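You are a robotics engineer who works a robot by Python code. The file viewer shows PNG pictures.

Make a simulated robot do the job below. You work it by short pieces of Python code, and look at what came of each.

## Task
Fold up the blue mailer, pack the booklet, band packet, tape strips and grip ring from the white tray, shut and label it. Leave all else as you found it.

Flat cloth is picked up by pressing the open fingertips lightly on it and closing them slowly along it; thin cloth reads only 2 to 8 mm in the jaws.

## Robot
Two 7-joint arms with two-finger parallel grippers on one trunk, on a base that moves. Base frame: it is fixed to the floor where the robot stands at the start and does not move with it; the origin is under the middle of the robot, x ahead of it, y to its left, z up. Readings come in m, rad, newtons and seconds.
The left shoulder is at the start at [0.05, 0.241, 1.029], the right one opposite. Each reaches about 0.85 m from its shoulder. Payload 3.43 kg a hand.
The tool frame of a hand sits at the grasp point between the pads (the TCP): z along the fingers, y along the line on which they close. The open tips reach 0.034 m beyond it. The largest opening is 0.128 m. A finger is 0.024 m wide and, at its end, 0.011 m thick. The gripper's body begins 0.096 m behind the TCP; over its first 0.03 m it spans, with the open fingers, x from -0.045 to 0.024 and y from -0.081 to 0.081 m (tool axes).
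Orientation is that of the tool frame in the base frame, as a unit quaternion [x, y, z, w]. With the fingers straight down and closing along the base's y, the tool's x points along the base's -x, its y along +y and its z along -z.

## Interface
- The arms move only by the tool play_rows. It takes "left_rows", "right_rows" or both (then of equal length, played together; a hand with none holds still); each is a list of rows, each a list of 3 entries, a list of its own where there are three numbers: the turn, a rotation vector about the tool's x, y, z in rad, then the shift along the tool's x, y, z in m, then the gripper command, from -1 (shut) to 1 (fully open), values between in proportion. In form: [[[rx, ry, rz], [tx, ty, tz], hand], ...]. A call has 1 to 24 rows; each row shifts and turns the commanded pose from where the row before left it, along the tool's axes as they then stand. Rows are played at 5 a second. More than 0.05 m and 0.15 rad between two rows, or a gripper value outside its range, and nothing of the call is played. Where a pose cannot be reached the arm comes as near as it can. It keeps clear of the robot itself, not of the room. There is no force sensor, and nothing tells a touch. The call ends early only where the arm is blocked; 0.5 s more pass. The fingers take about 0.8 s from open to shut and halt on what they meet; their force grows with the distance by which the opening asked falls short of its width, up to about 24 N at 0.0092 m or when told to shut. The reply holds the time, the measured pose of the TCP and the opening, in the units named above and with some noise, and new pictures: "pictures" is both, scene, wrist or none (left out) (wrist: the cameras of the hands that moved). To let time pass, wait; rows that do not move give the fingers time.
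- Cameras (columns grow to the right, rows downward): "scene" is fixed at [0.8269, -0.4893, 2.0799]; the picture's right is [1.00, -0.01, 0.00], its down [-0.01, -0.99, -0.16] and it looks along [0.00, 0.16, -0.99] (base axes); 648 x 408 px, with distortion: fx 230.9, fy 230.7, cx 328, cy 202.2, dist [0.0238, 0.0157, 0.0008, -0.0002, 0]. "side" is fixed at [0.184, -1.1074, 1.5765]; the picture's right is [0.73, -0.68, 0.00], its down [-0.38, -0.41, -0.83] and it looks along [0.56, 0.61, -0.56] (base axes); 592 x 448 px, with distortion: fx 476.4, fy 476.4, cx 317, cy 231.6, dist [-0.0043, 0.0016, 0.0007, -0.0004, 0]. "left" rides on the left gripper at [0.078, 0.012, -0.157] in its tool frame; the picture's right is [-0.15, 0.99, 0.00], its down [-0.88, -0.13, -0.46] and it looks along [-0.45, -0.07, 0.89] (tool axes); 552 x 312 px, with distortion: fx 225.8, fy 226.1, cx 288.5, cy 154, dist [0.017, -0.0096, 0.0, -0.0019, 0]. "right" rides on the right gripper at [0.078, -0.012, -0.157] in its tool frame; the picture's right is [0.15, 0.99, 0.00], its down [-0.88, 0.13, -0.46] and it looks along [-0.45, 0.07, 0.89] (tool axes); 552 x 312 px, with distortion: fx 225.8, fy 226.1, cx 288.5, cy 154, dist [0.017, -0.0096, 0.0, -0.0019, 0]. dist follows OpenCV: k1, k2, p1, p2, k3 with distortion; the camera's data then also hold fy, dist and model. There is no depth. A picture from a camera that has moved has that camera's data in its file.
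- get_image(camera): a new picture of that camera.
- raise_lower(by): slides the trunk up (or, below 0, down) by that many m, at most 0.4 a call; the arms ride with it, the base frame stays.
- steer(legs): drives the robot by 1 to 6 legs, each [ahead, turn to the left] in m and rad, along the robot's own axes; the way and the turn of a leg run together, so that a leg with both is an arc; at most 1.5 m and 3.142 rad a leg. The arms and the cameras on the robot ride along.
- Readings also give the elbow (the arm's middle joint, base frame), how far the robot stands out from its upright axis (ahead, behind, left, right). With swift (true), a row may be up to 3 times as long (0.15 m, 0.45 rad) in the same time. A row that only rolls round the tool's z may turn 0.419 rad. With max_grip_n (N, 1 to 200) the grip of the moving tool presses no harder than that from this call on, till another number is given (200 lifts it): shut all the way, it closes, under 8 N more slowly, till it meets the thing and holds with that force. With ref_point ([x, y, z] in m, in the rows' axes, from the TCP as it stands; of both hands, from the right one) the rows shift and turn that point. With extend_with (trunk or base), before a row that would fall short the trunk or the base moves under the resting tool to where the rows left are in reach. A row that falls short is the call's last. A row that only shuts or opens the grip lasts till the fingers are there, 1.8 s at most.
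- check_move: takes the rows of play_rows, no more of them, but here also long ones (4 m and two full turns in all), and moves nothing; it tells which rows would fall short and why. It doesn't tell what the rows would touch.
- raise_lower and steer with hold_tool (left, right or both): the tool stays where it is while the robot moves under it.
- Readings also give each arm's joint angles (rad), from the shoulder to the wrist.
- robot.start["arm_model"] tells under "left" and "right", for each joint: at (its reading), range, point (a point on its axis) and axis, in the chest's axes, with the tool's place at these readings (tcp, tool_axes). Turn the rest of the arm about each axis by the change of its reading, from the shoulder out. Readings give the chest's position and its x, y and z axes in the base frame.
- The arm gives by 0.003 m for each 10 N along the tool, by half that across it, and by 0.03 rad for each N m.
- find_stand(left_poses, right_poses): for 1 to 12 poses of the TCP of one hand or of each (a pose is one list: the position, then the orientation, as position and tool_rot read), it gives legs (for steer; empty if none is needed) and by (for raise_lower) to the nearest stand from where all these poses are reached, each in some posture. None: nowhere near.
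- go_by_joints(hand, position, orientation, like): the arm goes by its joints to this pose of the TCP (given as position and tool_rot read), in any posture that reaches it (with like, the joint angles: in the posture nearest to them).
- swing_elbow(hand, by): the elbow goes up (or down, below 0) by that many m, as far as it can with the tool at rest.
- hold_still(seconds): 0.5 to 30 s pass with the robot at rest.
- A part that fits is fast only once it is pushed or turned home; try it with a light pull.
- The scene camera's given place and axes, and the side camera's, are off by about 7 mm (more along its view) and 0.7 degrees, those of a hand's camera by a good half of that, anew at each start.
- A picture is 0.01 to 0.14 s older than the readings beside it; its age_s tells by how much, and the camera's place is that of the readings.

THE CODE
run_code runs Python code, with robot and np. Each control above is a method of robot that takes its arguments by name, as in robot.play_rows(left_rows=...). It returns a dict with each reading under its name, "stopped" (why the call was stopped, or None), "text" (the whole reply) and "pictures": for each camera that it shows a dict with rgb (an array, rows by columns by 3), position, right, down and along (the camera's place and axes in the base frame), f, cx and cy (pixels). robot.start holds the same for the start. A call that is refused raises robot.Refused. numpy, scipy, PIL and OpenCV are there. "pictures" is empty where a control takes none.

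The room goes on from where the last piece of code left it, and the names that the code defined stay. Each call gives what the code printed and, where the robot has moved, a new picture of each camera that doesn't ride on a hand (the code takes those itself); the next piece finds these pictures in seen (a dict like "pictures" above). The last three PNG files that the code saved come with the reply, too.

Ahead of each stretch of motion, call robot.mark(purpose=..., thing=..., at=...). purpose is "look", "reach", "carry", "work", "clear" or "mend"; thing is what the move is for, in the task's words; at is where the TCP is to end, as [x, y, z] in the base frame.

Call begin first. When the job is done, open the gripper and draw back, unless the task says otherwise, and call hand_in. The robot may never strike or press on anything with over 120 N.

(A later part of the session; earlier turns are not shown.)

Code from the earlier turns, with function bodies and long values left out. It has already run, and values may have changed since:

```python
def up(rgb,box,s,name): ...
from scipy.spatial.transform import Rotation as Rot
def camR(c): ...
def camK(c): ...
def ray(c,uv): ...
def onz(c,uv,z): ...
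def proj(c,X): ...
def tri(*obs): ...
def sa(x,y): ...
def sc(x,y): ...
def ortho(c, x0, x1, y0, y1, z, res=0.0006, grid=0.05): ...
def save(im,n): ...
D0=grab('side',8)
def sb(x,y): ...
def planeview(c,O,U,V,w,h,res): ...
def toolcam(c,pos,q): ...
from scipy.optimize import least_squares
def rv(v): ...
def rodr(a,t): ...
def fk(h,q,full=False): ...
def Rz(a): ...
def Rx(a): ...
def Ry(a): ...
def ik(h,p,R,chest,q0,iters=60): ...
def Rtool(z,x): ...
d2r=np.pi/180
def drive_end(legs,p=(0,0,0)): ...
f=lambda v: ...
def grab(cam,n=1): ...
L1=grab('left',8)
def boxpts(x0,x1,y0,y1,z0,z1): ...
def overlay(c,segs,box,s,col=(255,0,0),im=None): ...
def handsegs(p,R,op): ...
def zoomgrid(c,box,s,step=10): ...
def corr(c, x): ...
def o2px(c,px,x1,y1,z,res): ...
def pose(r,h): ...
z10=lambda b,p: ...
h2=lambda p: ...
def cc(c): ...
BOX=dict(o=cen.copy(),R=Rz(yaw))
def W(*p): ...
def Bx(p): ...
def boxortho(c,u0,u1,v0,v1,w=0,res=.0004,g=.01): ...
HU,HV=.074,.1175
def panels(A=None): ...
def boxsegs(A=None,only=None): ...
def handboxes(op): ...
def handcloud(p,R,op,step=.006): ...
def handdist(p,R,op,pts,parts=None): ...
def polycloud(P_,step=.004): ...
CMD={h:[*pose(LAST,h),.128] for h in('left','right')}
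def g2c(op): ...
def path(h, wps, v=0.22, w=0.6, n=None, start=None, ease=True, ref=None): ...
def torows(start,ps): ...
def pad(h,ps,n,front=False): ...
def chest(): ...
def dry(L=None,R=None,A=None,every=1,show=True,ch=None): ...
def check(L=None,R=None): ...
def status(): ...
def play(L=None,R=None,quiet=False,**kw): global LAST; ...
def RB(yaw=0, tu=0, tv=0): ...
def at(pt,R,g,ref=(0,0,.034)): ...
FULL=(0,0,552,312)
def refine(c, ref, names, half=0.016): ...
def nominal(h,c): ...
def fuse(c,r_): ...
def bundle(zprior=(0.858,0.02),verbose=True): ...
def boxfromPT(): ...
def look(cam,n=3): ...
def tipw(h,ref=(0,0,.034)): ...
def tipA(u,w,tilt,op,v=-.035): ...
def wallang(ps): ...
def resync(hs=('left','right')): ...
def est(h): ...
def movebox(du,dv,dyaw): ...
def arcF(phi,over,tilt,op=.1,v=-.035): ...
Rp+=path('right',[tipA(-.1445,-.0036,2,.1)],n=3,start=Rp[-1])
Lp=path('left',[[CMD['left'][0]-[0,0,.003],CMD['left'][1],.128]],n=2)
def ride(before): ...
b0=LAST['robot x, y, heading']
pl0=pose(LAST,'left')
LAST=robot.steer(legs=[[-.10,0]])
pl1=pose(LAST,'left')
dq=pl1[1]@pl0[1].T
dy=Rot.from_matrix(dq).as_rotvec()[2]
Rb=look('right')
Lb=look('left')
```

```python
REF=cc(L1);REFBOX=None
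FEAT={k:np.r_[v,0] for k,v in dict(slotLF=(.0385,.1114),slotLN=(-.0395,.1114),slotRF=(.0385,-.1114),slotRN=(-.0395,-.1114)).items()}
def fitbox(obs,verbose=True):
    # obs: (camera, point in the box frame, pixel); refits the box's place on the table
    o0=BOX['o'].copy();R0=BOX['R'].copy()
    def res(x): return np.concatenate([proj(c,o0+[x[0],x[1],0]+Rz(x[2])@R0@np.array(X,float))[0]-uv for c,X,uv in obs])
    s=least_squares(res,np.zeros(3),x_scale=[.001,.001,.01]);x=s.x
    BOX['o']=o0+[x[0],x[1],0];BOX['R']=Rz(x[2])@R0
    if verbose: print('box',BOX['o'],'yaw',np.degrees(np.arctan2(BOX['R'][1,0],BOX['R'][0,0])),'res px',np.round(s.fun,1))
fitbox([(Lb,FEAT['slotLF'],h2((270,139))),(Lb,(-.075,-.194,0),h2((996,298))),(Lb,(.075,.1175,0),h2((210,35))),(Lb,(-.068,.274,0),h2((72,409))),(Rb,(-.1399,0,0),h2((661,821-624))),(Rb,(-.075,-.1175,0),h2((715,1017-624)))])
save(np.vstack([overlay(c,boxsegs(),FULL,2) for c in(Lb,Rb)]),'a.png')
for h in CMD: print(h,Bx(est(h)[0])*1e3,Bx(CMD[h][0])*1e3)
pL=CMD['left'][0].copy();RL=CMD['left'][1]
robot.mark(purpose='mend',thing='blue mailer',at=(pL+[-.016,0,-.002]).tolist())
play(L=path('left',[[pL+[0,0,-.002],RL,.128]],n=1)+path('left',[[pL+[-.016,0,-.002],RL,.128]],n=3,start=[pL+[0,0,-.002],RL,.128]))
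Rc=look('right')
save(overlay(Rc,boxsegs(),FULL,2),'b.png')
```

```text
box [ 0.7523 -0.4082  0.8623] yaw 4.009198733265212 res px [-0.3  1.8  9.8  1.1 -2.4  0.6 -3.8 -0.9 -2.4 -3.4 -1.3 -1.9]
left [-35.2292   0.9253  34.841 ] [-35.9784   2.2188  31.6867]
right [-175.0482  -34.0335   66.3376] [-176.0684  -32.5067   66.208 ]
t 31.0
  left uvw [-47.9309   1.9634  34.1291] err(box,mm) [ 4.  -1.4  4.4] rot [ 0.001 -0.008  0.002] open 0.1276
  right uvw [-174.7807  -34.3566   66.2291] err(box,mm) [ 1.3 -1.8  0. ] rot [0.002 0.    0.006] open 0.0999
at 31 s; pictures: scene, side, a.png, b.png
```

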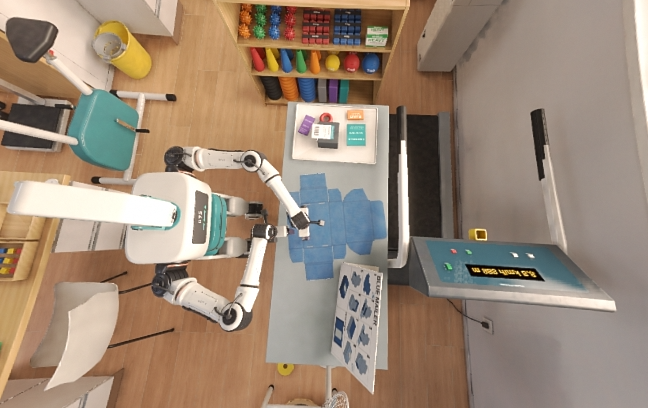

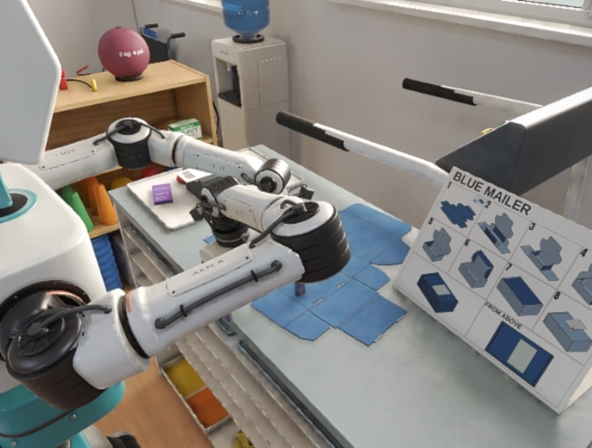

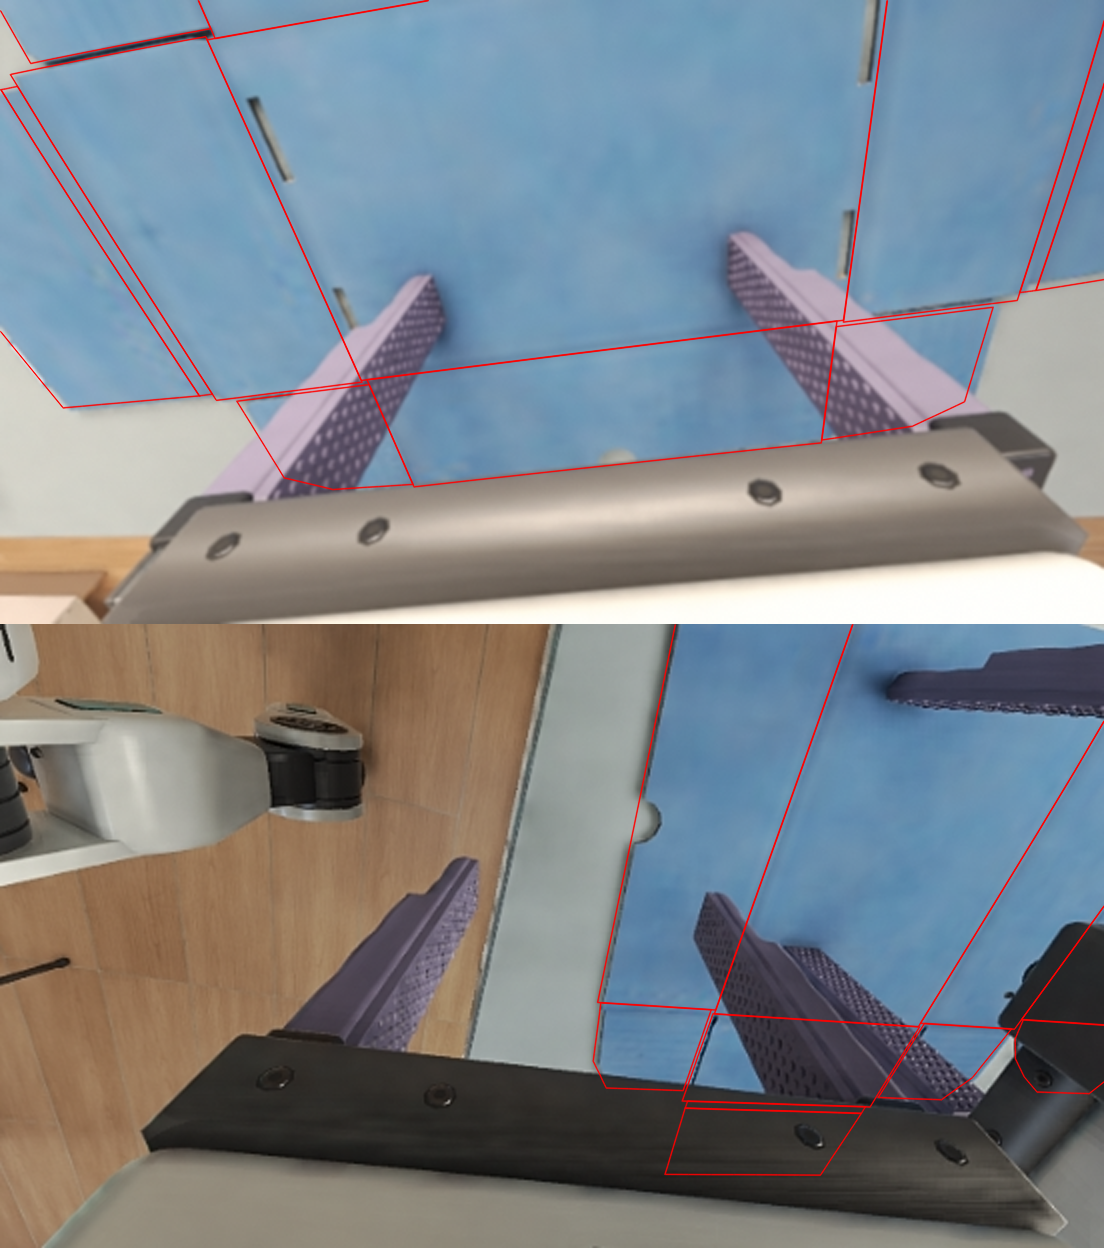

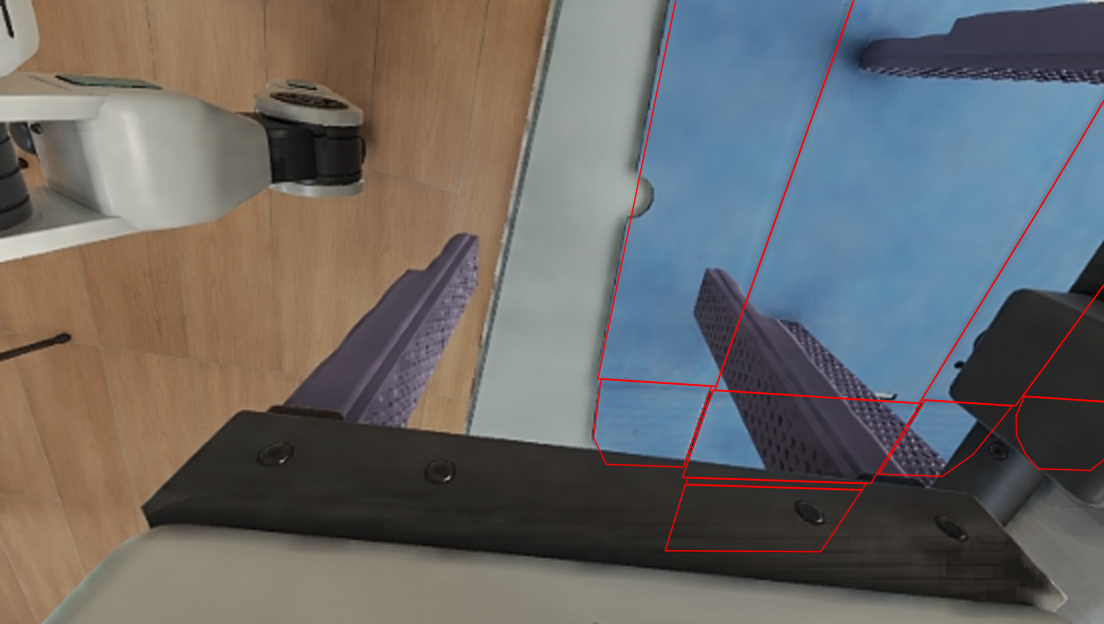

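```python
movebox(-.0033,0,0)
CMD['right']=[*est('right'),.1]
CMD['left'][0]=CMD['left'][0]+BOX['R']@[.0009,-.0013,0]
NE=(-.012,0,.034)
RLp=RB(180,17);RRp=RB(-180,24)
Lp=path('left',[at((-.03,.03,.022),RB(180,3),.11),at((.07,.225,.022),RLp,.03,NE),at((.079,.236,-.0028),RLp,.026,NE)],v=.2)
Rp=path('right',[at((-.10,-.17,.05),RB(-125,12),.07),at((.068,-.236,.024),RRp,.03,NE),at((.079,-.238,-.0028),RRp,.026,NE)],v=.2)
print(len(Lp),len(Rp))
Lp=path('left',[at((-.03,.03,.022),RB(180,3),.11),at((.07,.225,.022),RLp,.03,NE),at((.079,.236,-.0028),RLp,.026,NE)],n=len(Rp))
dry(Lp,Rp,every=2);print(check(Lp,Rp))
```

```text
9 17
 0 | l ik 0/0.00 mg0.43(j2) z9 card206 base:7 | r ik 0/0.00 mg0.56(j4) z31 card263  | hh 5
 2 | l ik 0/0.00 mg0.50(j2) z24 card218  | r ik 0/0.00 mg0.54(j4) z37 card236  | hh 41
 4 | l ik 0/0.00 mg0.57(j2) z24 card236  | r ik 0/0.00 mg0.56(j4) z42 card210  | hh 70
 6 | l ik 0/0.00 mg0.61(j6) z24 card266  | r ik 0/0.00 mg0.61(j6) z43 card183  | hh 114
 8 | l ik 0/0.00 mg0.64(j6) z24 card305  | r ik 0/0.00 mg0.65(j6) z43 card148  | hh 181
10 | l ik 0/0.00 mg0.67(j6) z24 card336  | r ik 0/0.00 mg0.70(j6) z41 card110  | hh 230
12 | l ik 0/0.00 mg0.69(j6) z24 card359  | r ik 0/0.00 mg0.76(j6) z36 card76  | hh 268
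14 | l ik 0/0.00 mg0.72(j6) z24 card374  | r ik 0/0.00 mg0.81(j6) z30 card47  | hh 296
16 | l ik 0/0.00 mg0.76(j6) z-1 card377 iL:7 sL:13 oL:18 | r ik 0/0.00 mg0.88(j6) z-1 card13 iR:7 sR:14 | hh 312
every row is in reach
at 31 s; pictures: scene, side
```

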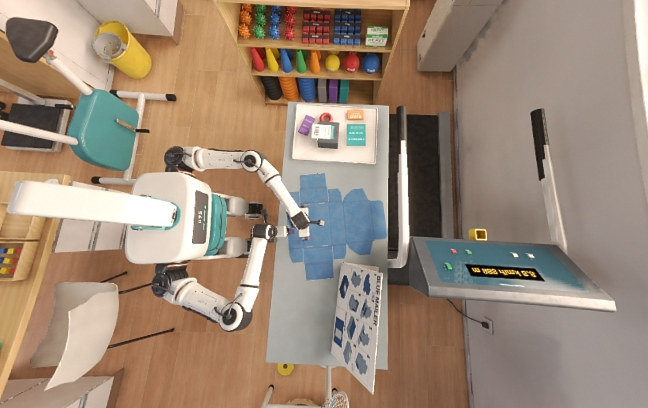

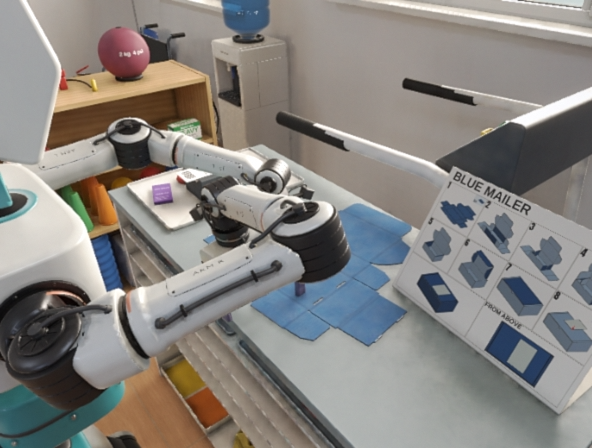

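```python
Lp=path('left',[at((-.02,.03,.02),RB(180,3),.11),at((.077,.23,.018),RLp,.026,NE)],n=15)
Rp=path('right',[at((-.185,-.07,.04),RB(-92,7),.09),at((-.08,-.18,.045),RB(-130,14),.06),at((.076,-.237,.018),RRp,.026,NE)],n=15)
Lp+=path('left',[at((.078,.236,-.0028),RLp,.026,NE)],n=3,start=Lp[-1]);Rp+=path('right',[at((.078,-.238,-.0028),RRp,.026,NE)],n=3,start=Rp[-1])
dry(Lp[:4],Rp[:4])
robot.mark(purpose='reach',thing='blue mailer',at=Rp[-1][0].tolist())
play(Lp,Rp,max_grip_n=200)
print(tipw('left',NE),tipw('right',NE))
Rb=look('right');Lb=look('left')
save(np.vstack([overlay(c,boxsegs(),FULL,2) for c in(Lb,Rb)]),'a.png')
```

```text
0 | l ik 0/0.00 mg0.42(j2) z8 card203 base:6 | r ik 0/0.00 mg0.47(j4) z35 card283  | hh 32
 1 | l ik 0/0.00 mg0.44(j2) z18 card206 base:15 | r ik 0/0.00 mg0.42(j4) z36 card276  | hh 40
 2 | l ik 0/0.00 mg0.47(j2) z22 card211 base:19 | r ik 0/0.00 mg0.41(j4) z36 card264  | hh 64
 3 | l ik 0/0.00 mg0.50(j2) z21 card218 base:19 | r ik 0/0.00 mg0.44(j4) z37 card246  | hh 79
t 35.1
  left uvw [ 80.7579 236.27    35.1291] err(box,mm) [1.2 0.3 1.9] rot [-0.     0.006 -0.003] open 0.0258
  right uvw [  76.0178 -237.5581   34.3291] err(box,mm) [0.9 0.4 1.2] rot [ 0.005 -0.     0.003] open 0.0261
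[ 79.0232 236.2871  -0.8847] [  78.9137 -237.3711   -1.6094]
at 35 s; pictures: scene, side, a.png
```

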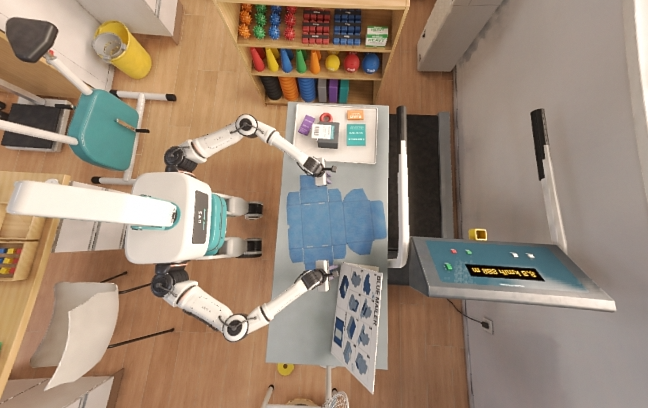

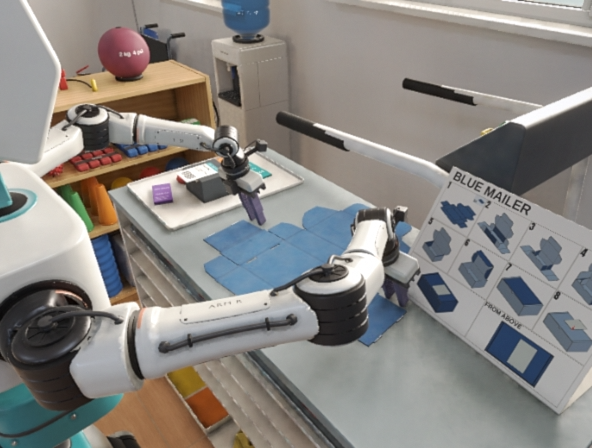

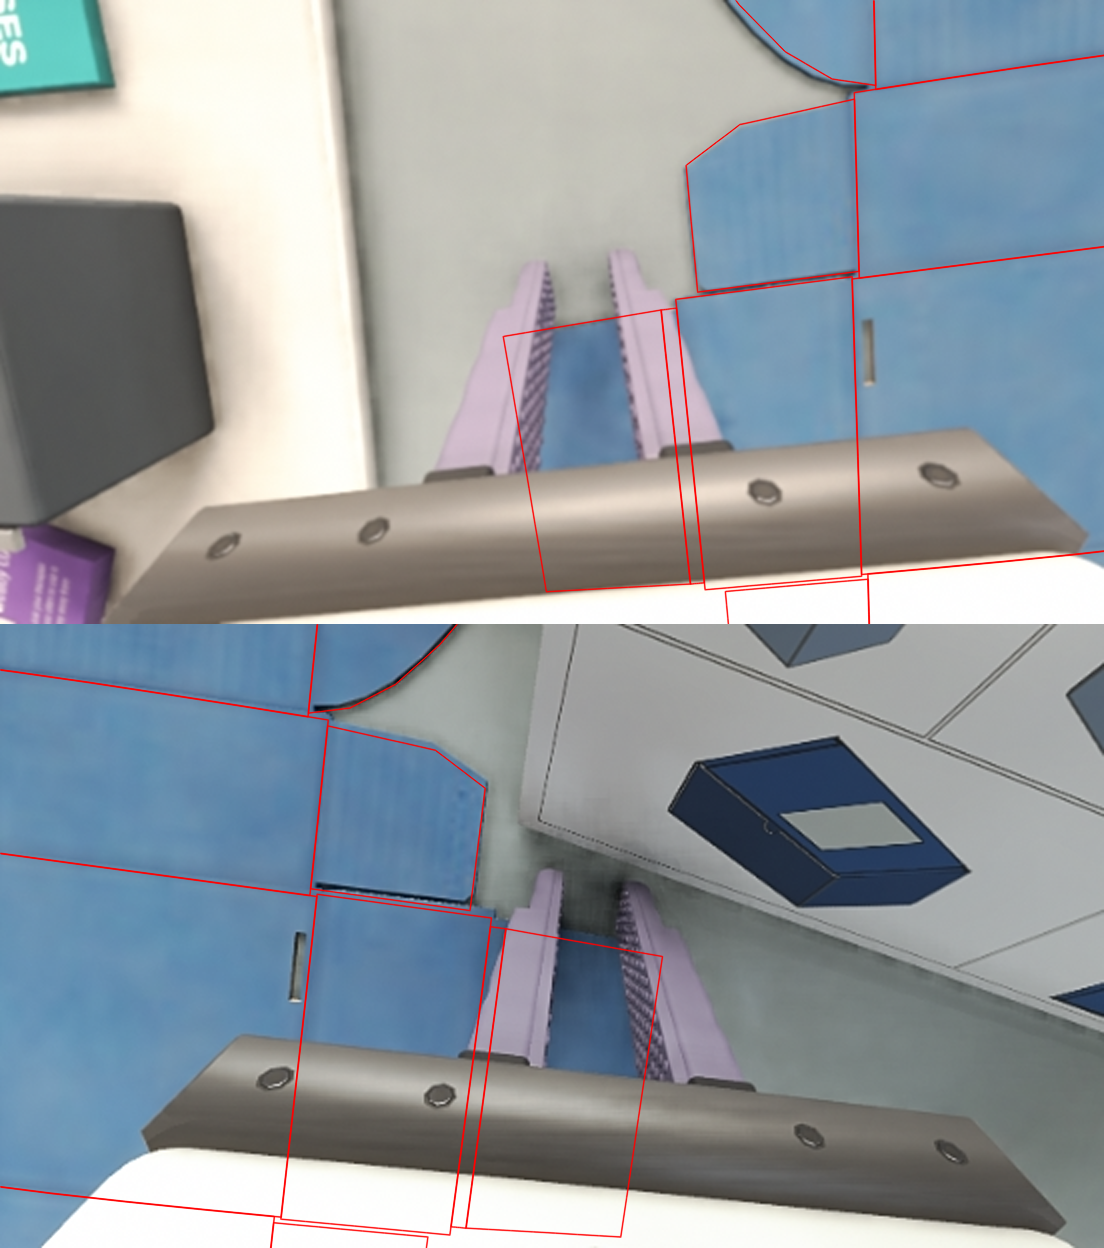

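```python
print(BOX['o'])
BOX['o']=np.array([.668,-.406,BOX['o'][2]]);BOX['R']=Rz(0.)
RLp=RB(180,12);RRp=RB(-180,16)
Lp=path('left',[at((.0685,.236,-.003),RLp,.026,NE)],n=8,ref=NE);Rp=path('right',[at((.0685,-.238,-.003),RRp,.026,NE)],n=8,ref=NE)
robot.mark(purpose='work',thing='blue mailer',at=Rp[-1][0].tolist())
play(Lp,Rp)
print(tipw('left',NE),tipw('right',NE))
Rb=look('right');Lb=look('left');Db=look('side')
save(np.vstack([overlay(c,boxsegs(),FULL,2) for c in(Lb,Rb)]),'a.png')
save(overlay(Db,boxsegs(),(150,170,450,400),4),'b.png')
```

```text
[ 0.749  -0.4084  0.8623]
t 37.2
  left uvw [ 74.     237.      35.8291] err(box,mm) [0.8 1.  3.1] rot [-0.    -0.001  0.004] open 0.0258
  right uvw [  70.6    -236.9      33.7291] err(box,mm) [-0.1  1.1  0.7] rot [ 0.002 -0.008  0.002] open 0.0261
[ 69.3687 236.9665   0.0723] [  68.7119 -236.8433   -2.2769]
at 37 s; pictures: scene, side, a.png, b.png
```

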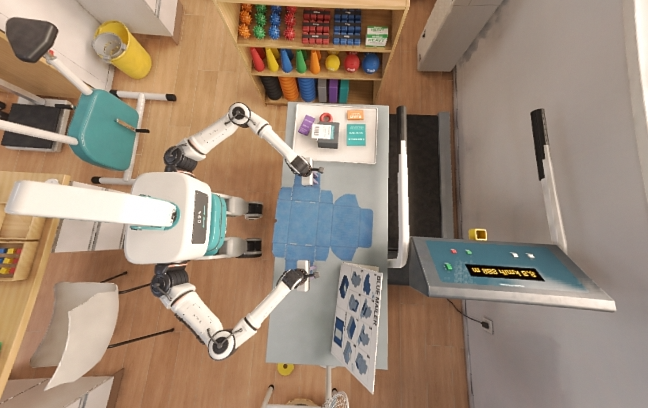

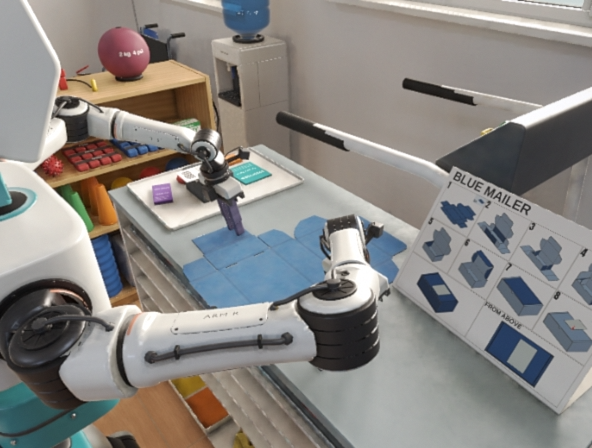

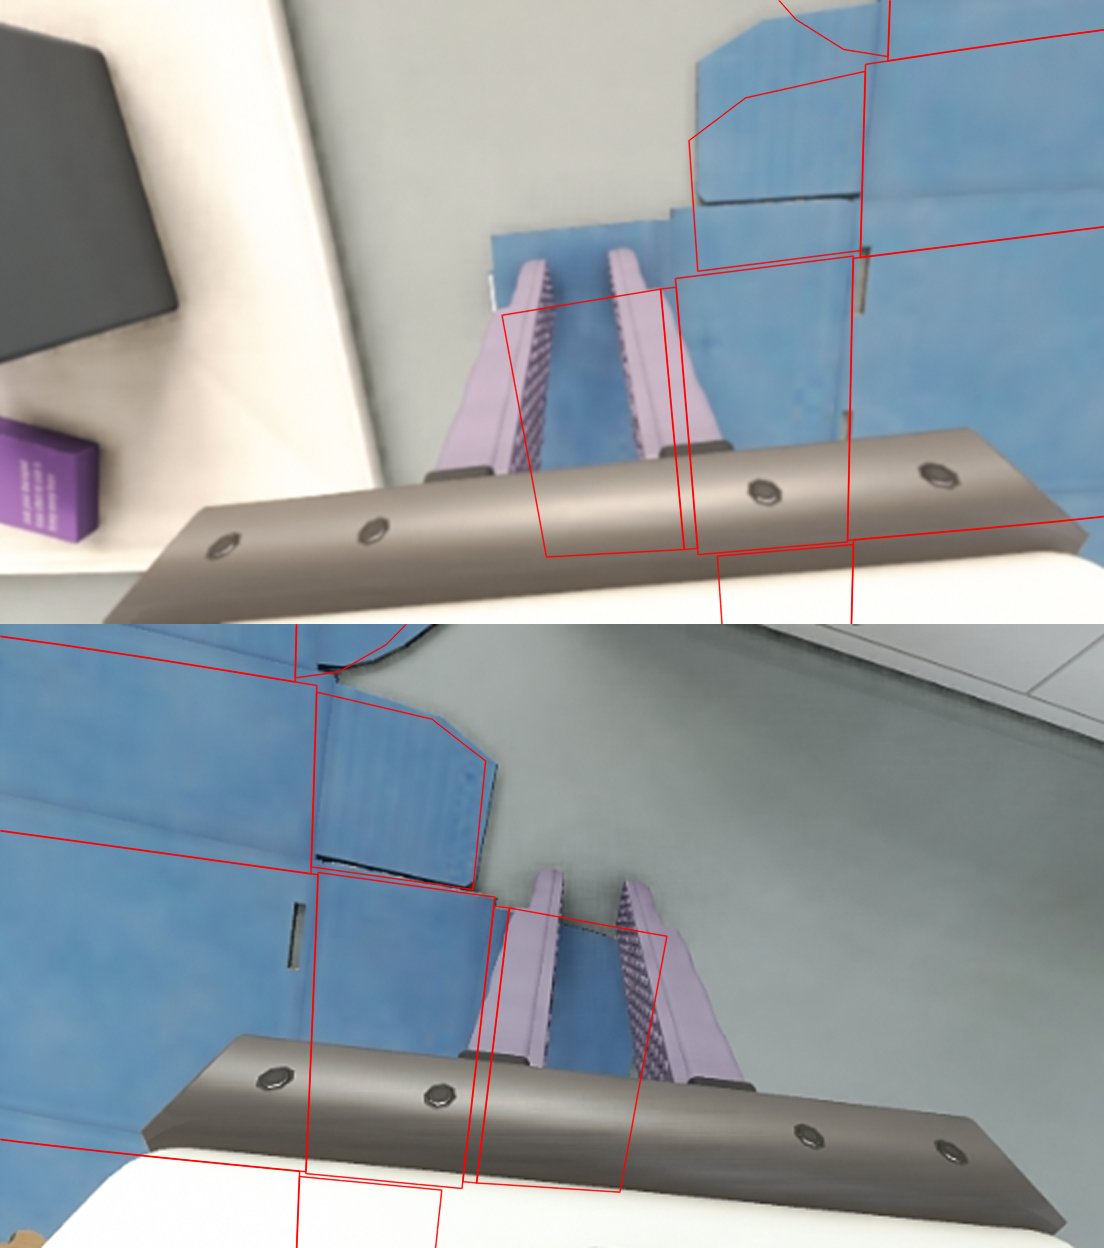

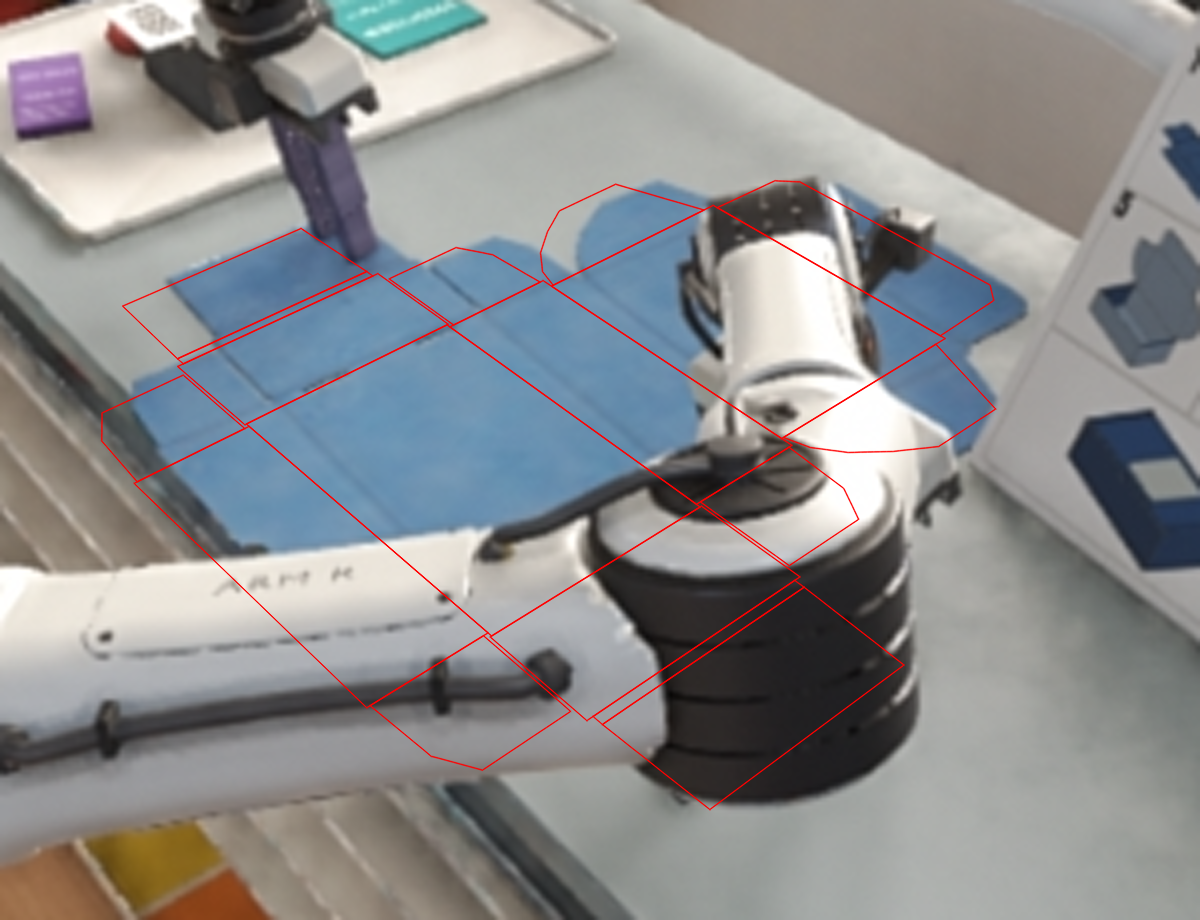

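```python
fitbox([(Lb,FEAT['slotLF'],h2((864,281))),(Lb,(.067,.274,0),h2((492,236))),(Lb,(.075,.1945,0),h2((671,209))),(Lb,(.1305,.184,0),h2((698,63))),(Rb,FEAT['slotRF'],h2((297,936-624))),(Rb,(.1305,-.184,0),h2((496,763-624)))])
# table edge from the first side picture
TE=[onz(cc(D0),proj(D0,[x,y,.851])[0],.860) for x,y in((1.2-1050*.0006,-.05),(1.2-1072*.0006,-.05-700*.0006))]
print(TE,[Bx(p) for p in TE])
Sb=look('scene',4)
save(overlay(Sb,boxsegs()+[TE],(255,160,395,300),7),'a.png')
save(boxortho(Lb,-.1,.2,0.0,.35,res=.0004),'b.png')
```

```text
box [ 0.6837 -0.4011  0.8623] yaw -4.437517779511412 res px [-0.6  0.4 -0.1  0.4  1.  -0.4  0.7 -0.1 -0.5 -0.5 -0.6  0.1]
[array([ 0.5645, -0.056 ,  0.86  ]), array([ 0.5523, -0.4733,  0.86  ])] [array([-0.1455,  0.3349, -0.0023]), array([-0.1254, -0.0822, -0.0023])]
at 37 s; pictures: a.png, b.png
```

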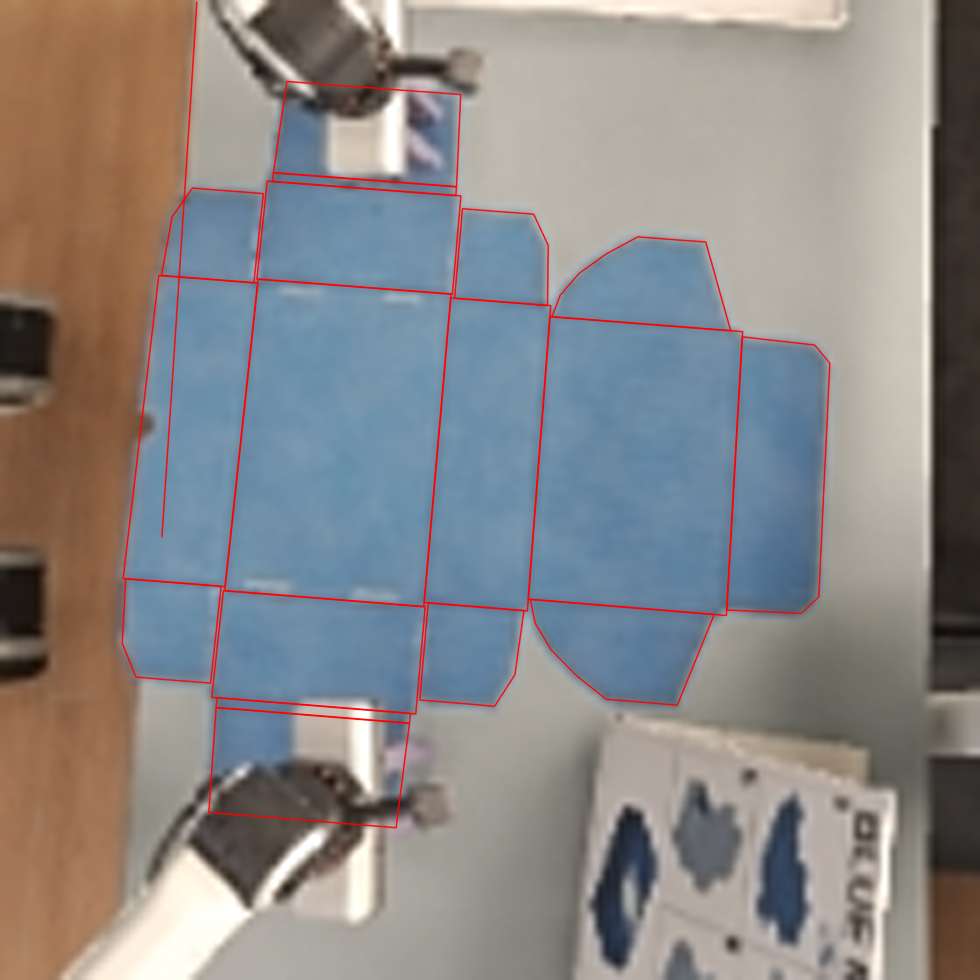

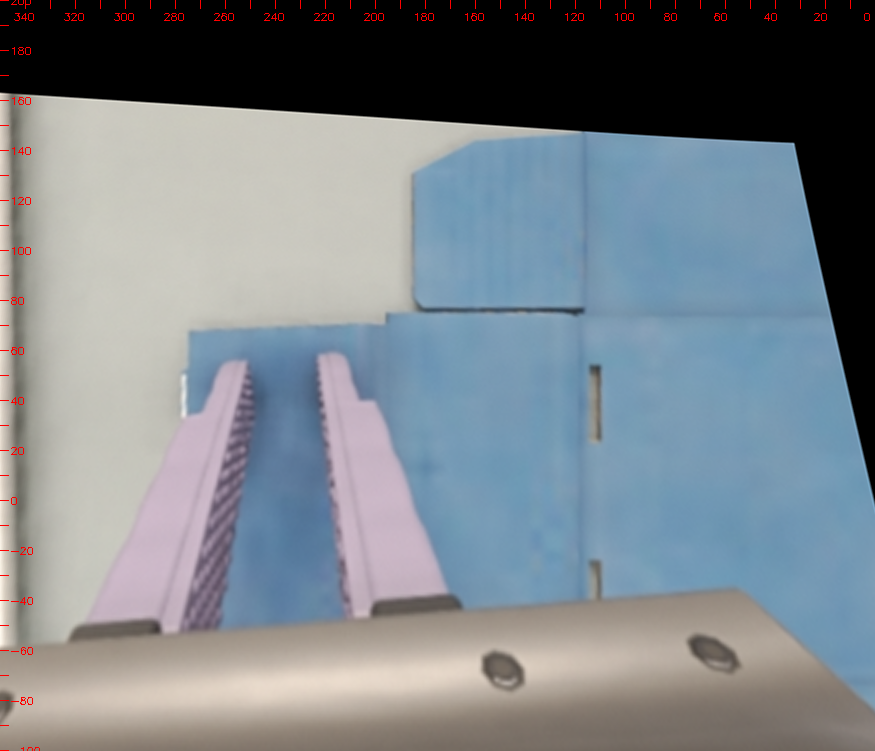

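```python
ZT=.8598
CMD['left'][0]=CMD['left'][0]+[0.0005,.0006,0]
FE=(.012,0,.034)
def foldF(phi,tau,op=.05,s=.02,r=.076):
    if phi<90-tau:
        u=-HU-r*np.cos(phi*d2r)+s*np.sin(tau*d2r);w=r*np.sin(phi*d2r)-.003-s*np.cos(tau*d2r)
    else:
        rr=r-s;u=-HU-rr*np.cos(phi*d2r)-.002*np.sin(phi*d2r);w=rr*np.sin(phi*d2r)-.001-.002*np.cos(phi*d2r)
    return at((u,0,w),RB(-180,tau),op,FE)
Rp=path('right',[at((.06,-.235,.03),RB(-180,18),.03,FE),at((-.15,-.10,.035),RB(-180,26),.05,FE),at((-.172,-.02,.0),RB(-180,28),.05,FE),at((-.165,0,-.022),RB(-180,30),.05,FE),at((-.143,0,-.023),RB(-180,30),.05,FE)],v=.18)
Lp=path('left',[at((.05,.22,.025),RB(180,10),.04),at((.035,.01,.02),RB(180),.128)],n=len(Rp)-4)
Lp+=path('left',[at((.035,0,-.003),RB(180),.128)],n=4,start=Lp[-1])
print(len(Rp));dry(Lp,Rp,every=2);print(check(Lp,Rp))
```

```text
15
 0 | l ik 0/0.00 mg0.71(j6) z19 card395 iL:16 sL:16 oL:17 | r ik 0/0.00 mg0.75(j6) z17 card137 iR:15 sR:19 | hh 302
 2 | l ik 0/0.00 mg0.64(j6) z26 card374  | r ik 0/0.00 mg0.58(j4) z26 card182  | hh 268
 4 | l ik 0/0.00 mg0.60(j6) z26 card336  | r ik 0/0.00 mg0.33(j4) z26 card241  | hh 212
 6 | l ik 0/0.00 mg0.57(j6) z25 card285  | r ik 0/0.00 mg0.12(j4) z27 card307  | hh 170
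 8 | l ik 0/0.00 mg0.54(j6) z24 card240  | r ik 0/0.00 mg0.04(j4) z27 card359  | hh 154
10 | l ik 0/0.00 mg0.41(j2) z22 card206  | r ik 0/0.00 mg0.12(j4) z18 card388  | hh 160
12 | l ik 0/0.00 mg0.39(j2) z11 card203 base:9 | r ik 0/0.00 mg0.26(j4) z-11 card408  | hh 172
14 | l ik 0/0.00 mg0.37(j2) z-1 card200 base:-3 | r ik 0/0.00 mg0.38(j4) z-33 card388 F:5 | hh 148
every row is in reach
at 37 s; pictures: scene, side
```

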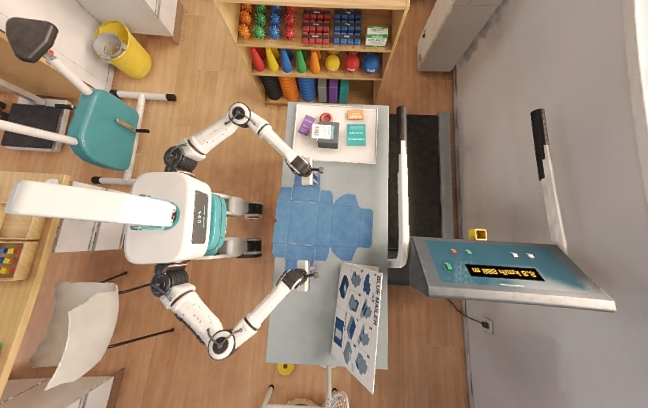

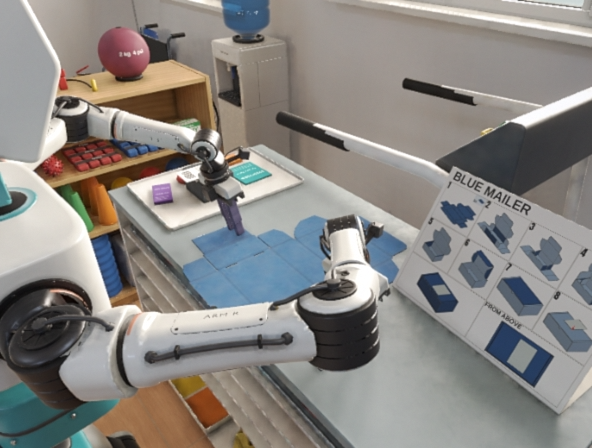

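```python
Rp=path('right',[at((.055,-.235,.025),RB(-180,16),.03,FE),at((-.10,-.09,.035),RB(-180,17),.05,FE),at((-.168,-.01,.008),RB(-180,25),.05,FE),at((-.163,0,-.021),RB(-180,30),.05,FE),at((-.143,0,-.023),RB(-180,30),.05,FE)],v=.17)
Lp=path('left',[at((.05,.22,.025),RB(180,10),.04),at((.035,.01,.02),RB(180),.128)],n=len(Rp)-4)
Lp+=path('left',[at((.035,0,-.003),RB(180),.128)],n=4,start=Lp[-1])
print(len(Rp));dry(Lp,Rp,every=1)
robot.mark(purpose='reach',thing='blue mailer front wall',at=Rp[-1][0].tolist())
play(Lp,Rp)
Rb=look('right')
save(overlay(Rb,boxsegs(),FULL,2),'a.png')
print(tipw('left'),tipw('right',FE))
```

```text
15
 0 | l ik 0/0.00 mg0.71(j6) z19 card395 iL:16 sL:16 oL:17 | r ik 0/0.00 mg0.75(j6) z13 card138 iR:11 sR:16 | hh 303
 1 | l ik 0/0.00 mg0.65(j6) z25 card387  | r ik 0/0.00 mg0.67(j6) z21 card160 iR:19 | hh 289
 2 | l ik 0/0.00 mg0.63(j6) z26 card374  | r ik 0/0.00 mg0.63(j4) z23 card181  | hh 267
 3 | l ik 0/0.00 mg0.61(j6) z26 card359  | r ik 0/0.00 mg0.55(j4) z26 card203  | hh 236
 4 | l ik 0/0.00 mg0.59(j6) z26 card336  | r ik 0/0.00 mg0.48(j4) z27 card226  | hh 197
 5 | l ik 0/0.00 mg0.58(j6) z25 card311  | r ik 0/0.00 mg0.41(j4) z29 card250  | hh 154
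 6 | l ik 0/0.00 mg0.57(j6) z25 card285  | r ik 0/0.00 mg0.37(j4) z30 card275  | hh 119
 7 | l ik 0/0.00 mg0.56(j6) z25 card261  | r ik 0/0.00 mg0.34(j4) z30 card300  | hh 106
 8 | l ik 0/0.00 mg0.54(j6) z24 card240  | r ik 0/0.00 mg0.31(j4) z30 card325  | hh 87
 9 | l ik 0/0.00 mg0.48(j2) z23 card221  | r ik 0/0.00 mg0.28(j4) z27 card353  | hh 104
10 | l ik 0/0.00 mg0.41(j2) z22 card206  | r ik 0/0.00 mg0.27(j4) z19 card381  | hh 130
11 | l ik 0/0.00 mg0.40(j2) z17 card205 base:15 | r ik 0/0.00 mg0.28(j4) z9 card401  | hh 150
12 | l ik 0/0.00 mg0.39(j2) z11 card203 base:9 | r ik 0/0.00 mg0.31(j4) z-4 card408 F:18 | hh 160
13 | l ik 0/0.00 mg0.38(j2) z5 card201 base:2 | r ik 0/0.00 mg0.34(j4) z-29 card407  | hh 167
14 | l ik 0/0.00 mg0.37(j2) z-1 card200 base:-3 | r ik 0/0.00 mg0.38(j4) z-33 card388 F:5 | hh 148
t 40.7
  left uvw [35.9013 -0.2911 34.3291] err(box,mm) [ 0.9 -0.3  3.3] rot [ 0.002 -0.002  0.001] open 0.1275
  right uvw [-170.3512    0.1521   -1.1709] err(box,mm) [ 0.   0.2 -1.6] rot [ 0.003 -0.005 -0.004] open 0.0502
[35.9666 -0.2205  0.3292] [-142.8524    0.1113  -24.4907]
at 41 s; pictures: scene, side, a.png
```

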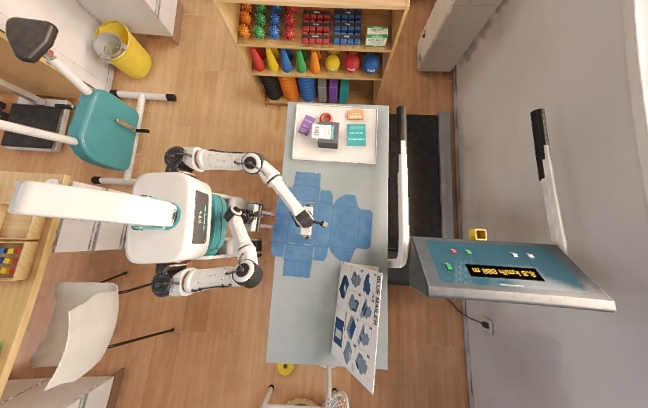

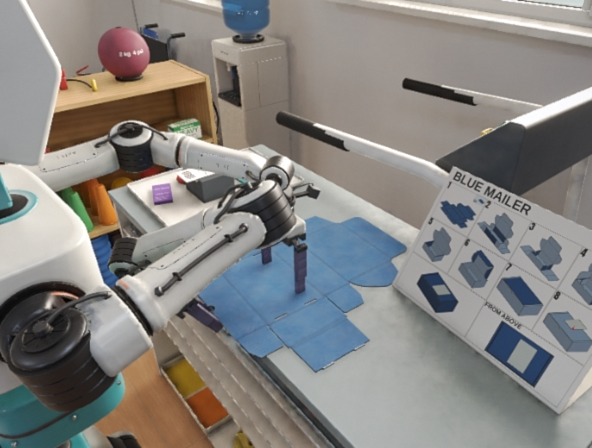

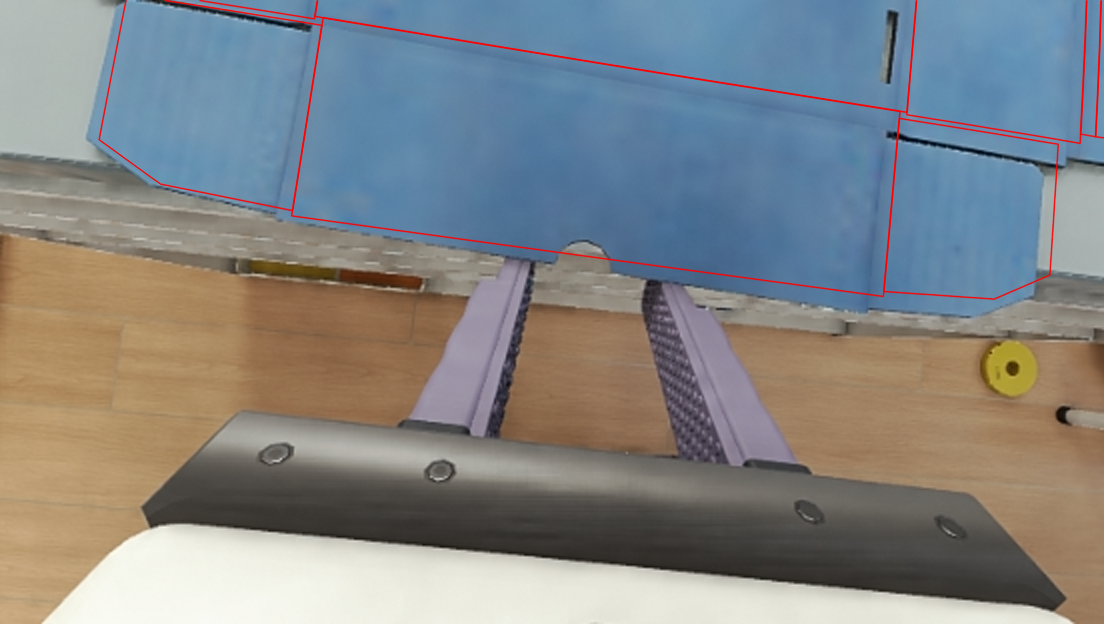

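```python
fitbox([(Rb,FEAT['slotRN'],h2((890,47))),(Rb,(-.075,.1175,0),h2((310,26))),(Rb,(-.075,-.1175,0),h2((888,133))),(Rb,(-.1399,0,0),h2((584,241))),(Rb,(-.133,.184,0),h2((88,139))),(Rb,(-.075,-.1945,0),h2((1065,165)))])
print(Bx(CMD['right'][0]+CMD['right'][1]@FE),Bx(CMD['left'][0]))
Rp=path('right',[foldF(p,t) for p,t in((8,30),(18,32),(30,37),(45,44),(60,46),(80,48),(100,49),(118,50))],n=14,ref=FE,ease=False)
phis=np.interp(np.arange(14),[0,13],[8,118])
dry(R=Rp,A=lambda i:dict(F=0),every=3)
robot.mark(purpose='work',thing='blue mailer front wall',at=Rp[-1][0].tolist())
play(R=Rp[:5]);Rb=look('right');print(tipw('right',FE))
save(overlay(Rb,boxsegs(dict(F=45)),FULL,2),'a.png')
```

```text
box [ 0.6787 -0.3989  0.8623] yaw -6.017141257973896 res px [ 0.4 -0.4 -3.7 -2.2  3.6 -0.   0.9  1.  -2.1  0.6  2.3  0.5]
[-0.1377 -0.0056 -0.023 ] [ 0.0403 -0.0007  0.031 ]
 0 | r ik 0/0.00 mg0.39(j2) z-22 card391 F:-3 | hh 150
 3 | r ik 0/0.00 mg0.35(j2) z3 card384 F:1 | hh 159
 6 | r ik 0/0.00 mg0.31(j2) z15 card376 F:13 | hh 150
 9 | r ik 0/0.00 mg0.31(j2) z35 card358  | hh 121
12 | r ik 0/0.00 mg0.36(j2) z38 card325  | hh 92
13 | r ik 0/0.00 mg0.37(j6) z33 card314  | hh 81
t 42.0
  left uvw [42.9698  0.9916 38.9291] err(box,mm) [2.7 1.7 7.9] rot [-0.    -0.008  0.001] open 0.1275
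  right uvw [-160.7099   -0.3668   38.6291] err(box,mm) [-3.3 -0.4 -1.1] rot [0.003 0.007 0.004] open 0.0502
[-130.6997   -0.197    18.6452]
at 42 s; pictures: scene, side, a.png
```

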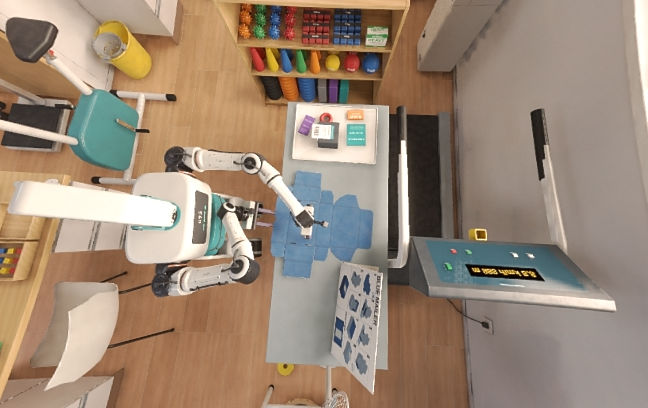

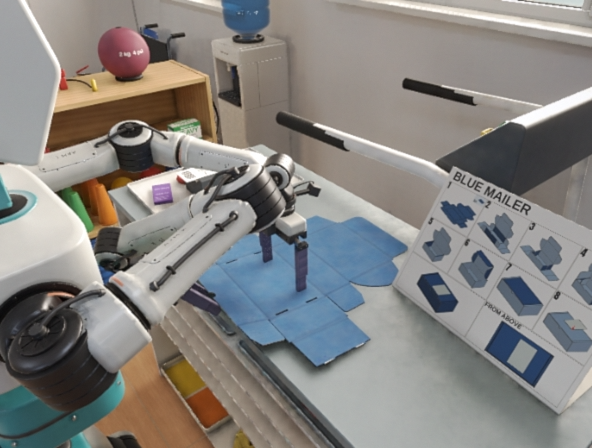

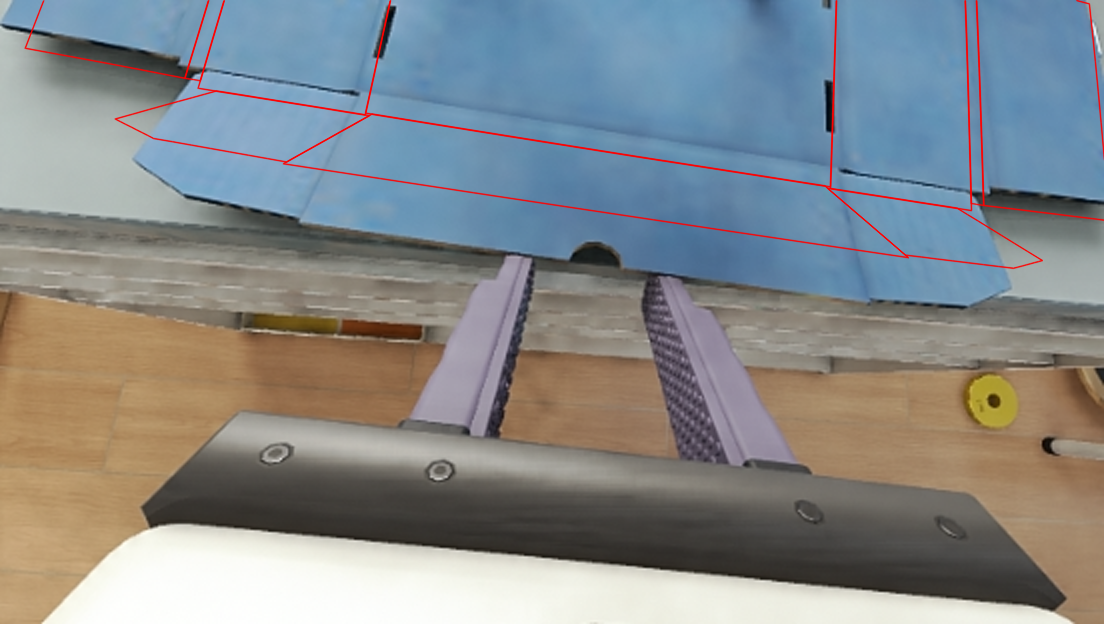

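```python
Db=look('side',4);Lb=look('left')
save(overlay(Db,[],(170,230,400,390),5),'a.png')
save(overlay(Lb,boxsegs(),FULL,2),'b.png')
# front crease ends and wall corners from the right picture, with their v known
def onv(c,uv,v):
    d=ray(c,uv)@BOX['R'];o=Bx(c['position']);return o+d*(v-o[1])/d[1]
for uv,v in(((357,94),.1175),((842,171),-.1175),((300,219),.1145),((870,301),-.1145),((134,160),.184),((1012,288),-.184)): print(onv(Rb,h2(uv),v)*1e3)
```

```text
[-71.64   117.5     10.8975]
[ -70.094  -117.5       9.2186]
[-141.6669  114.5      36.5431]
[-141.0528 -114.5      34.0475]
[-125.7516  184.       29.8794]
[-124.5174 -184.       28.7525]
at 42 s; pictures: a.png, b.png
```

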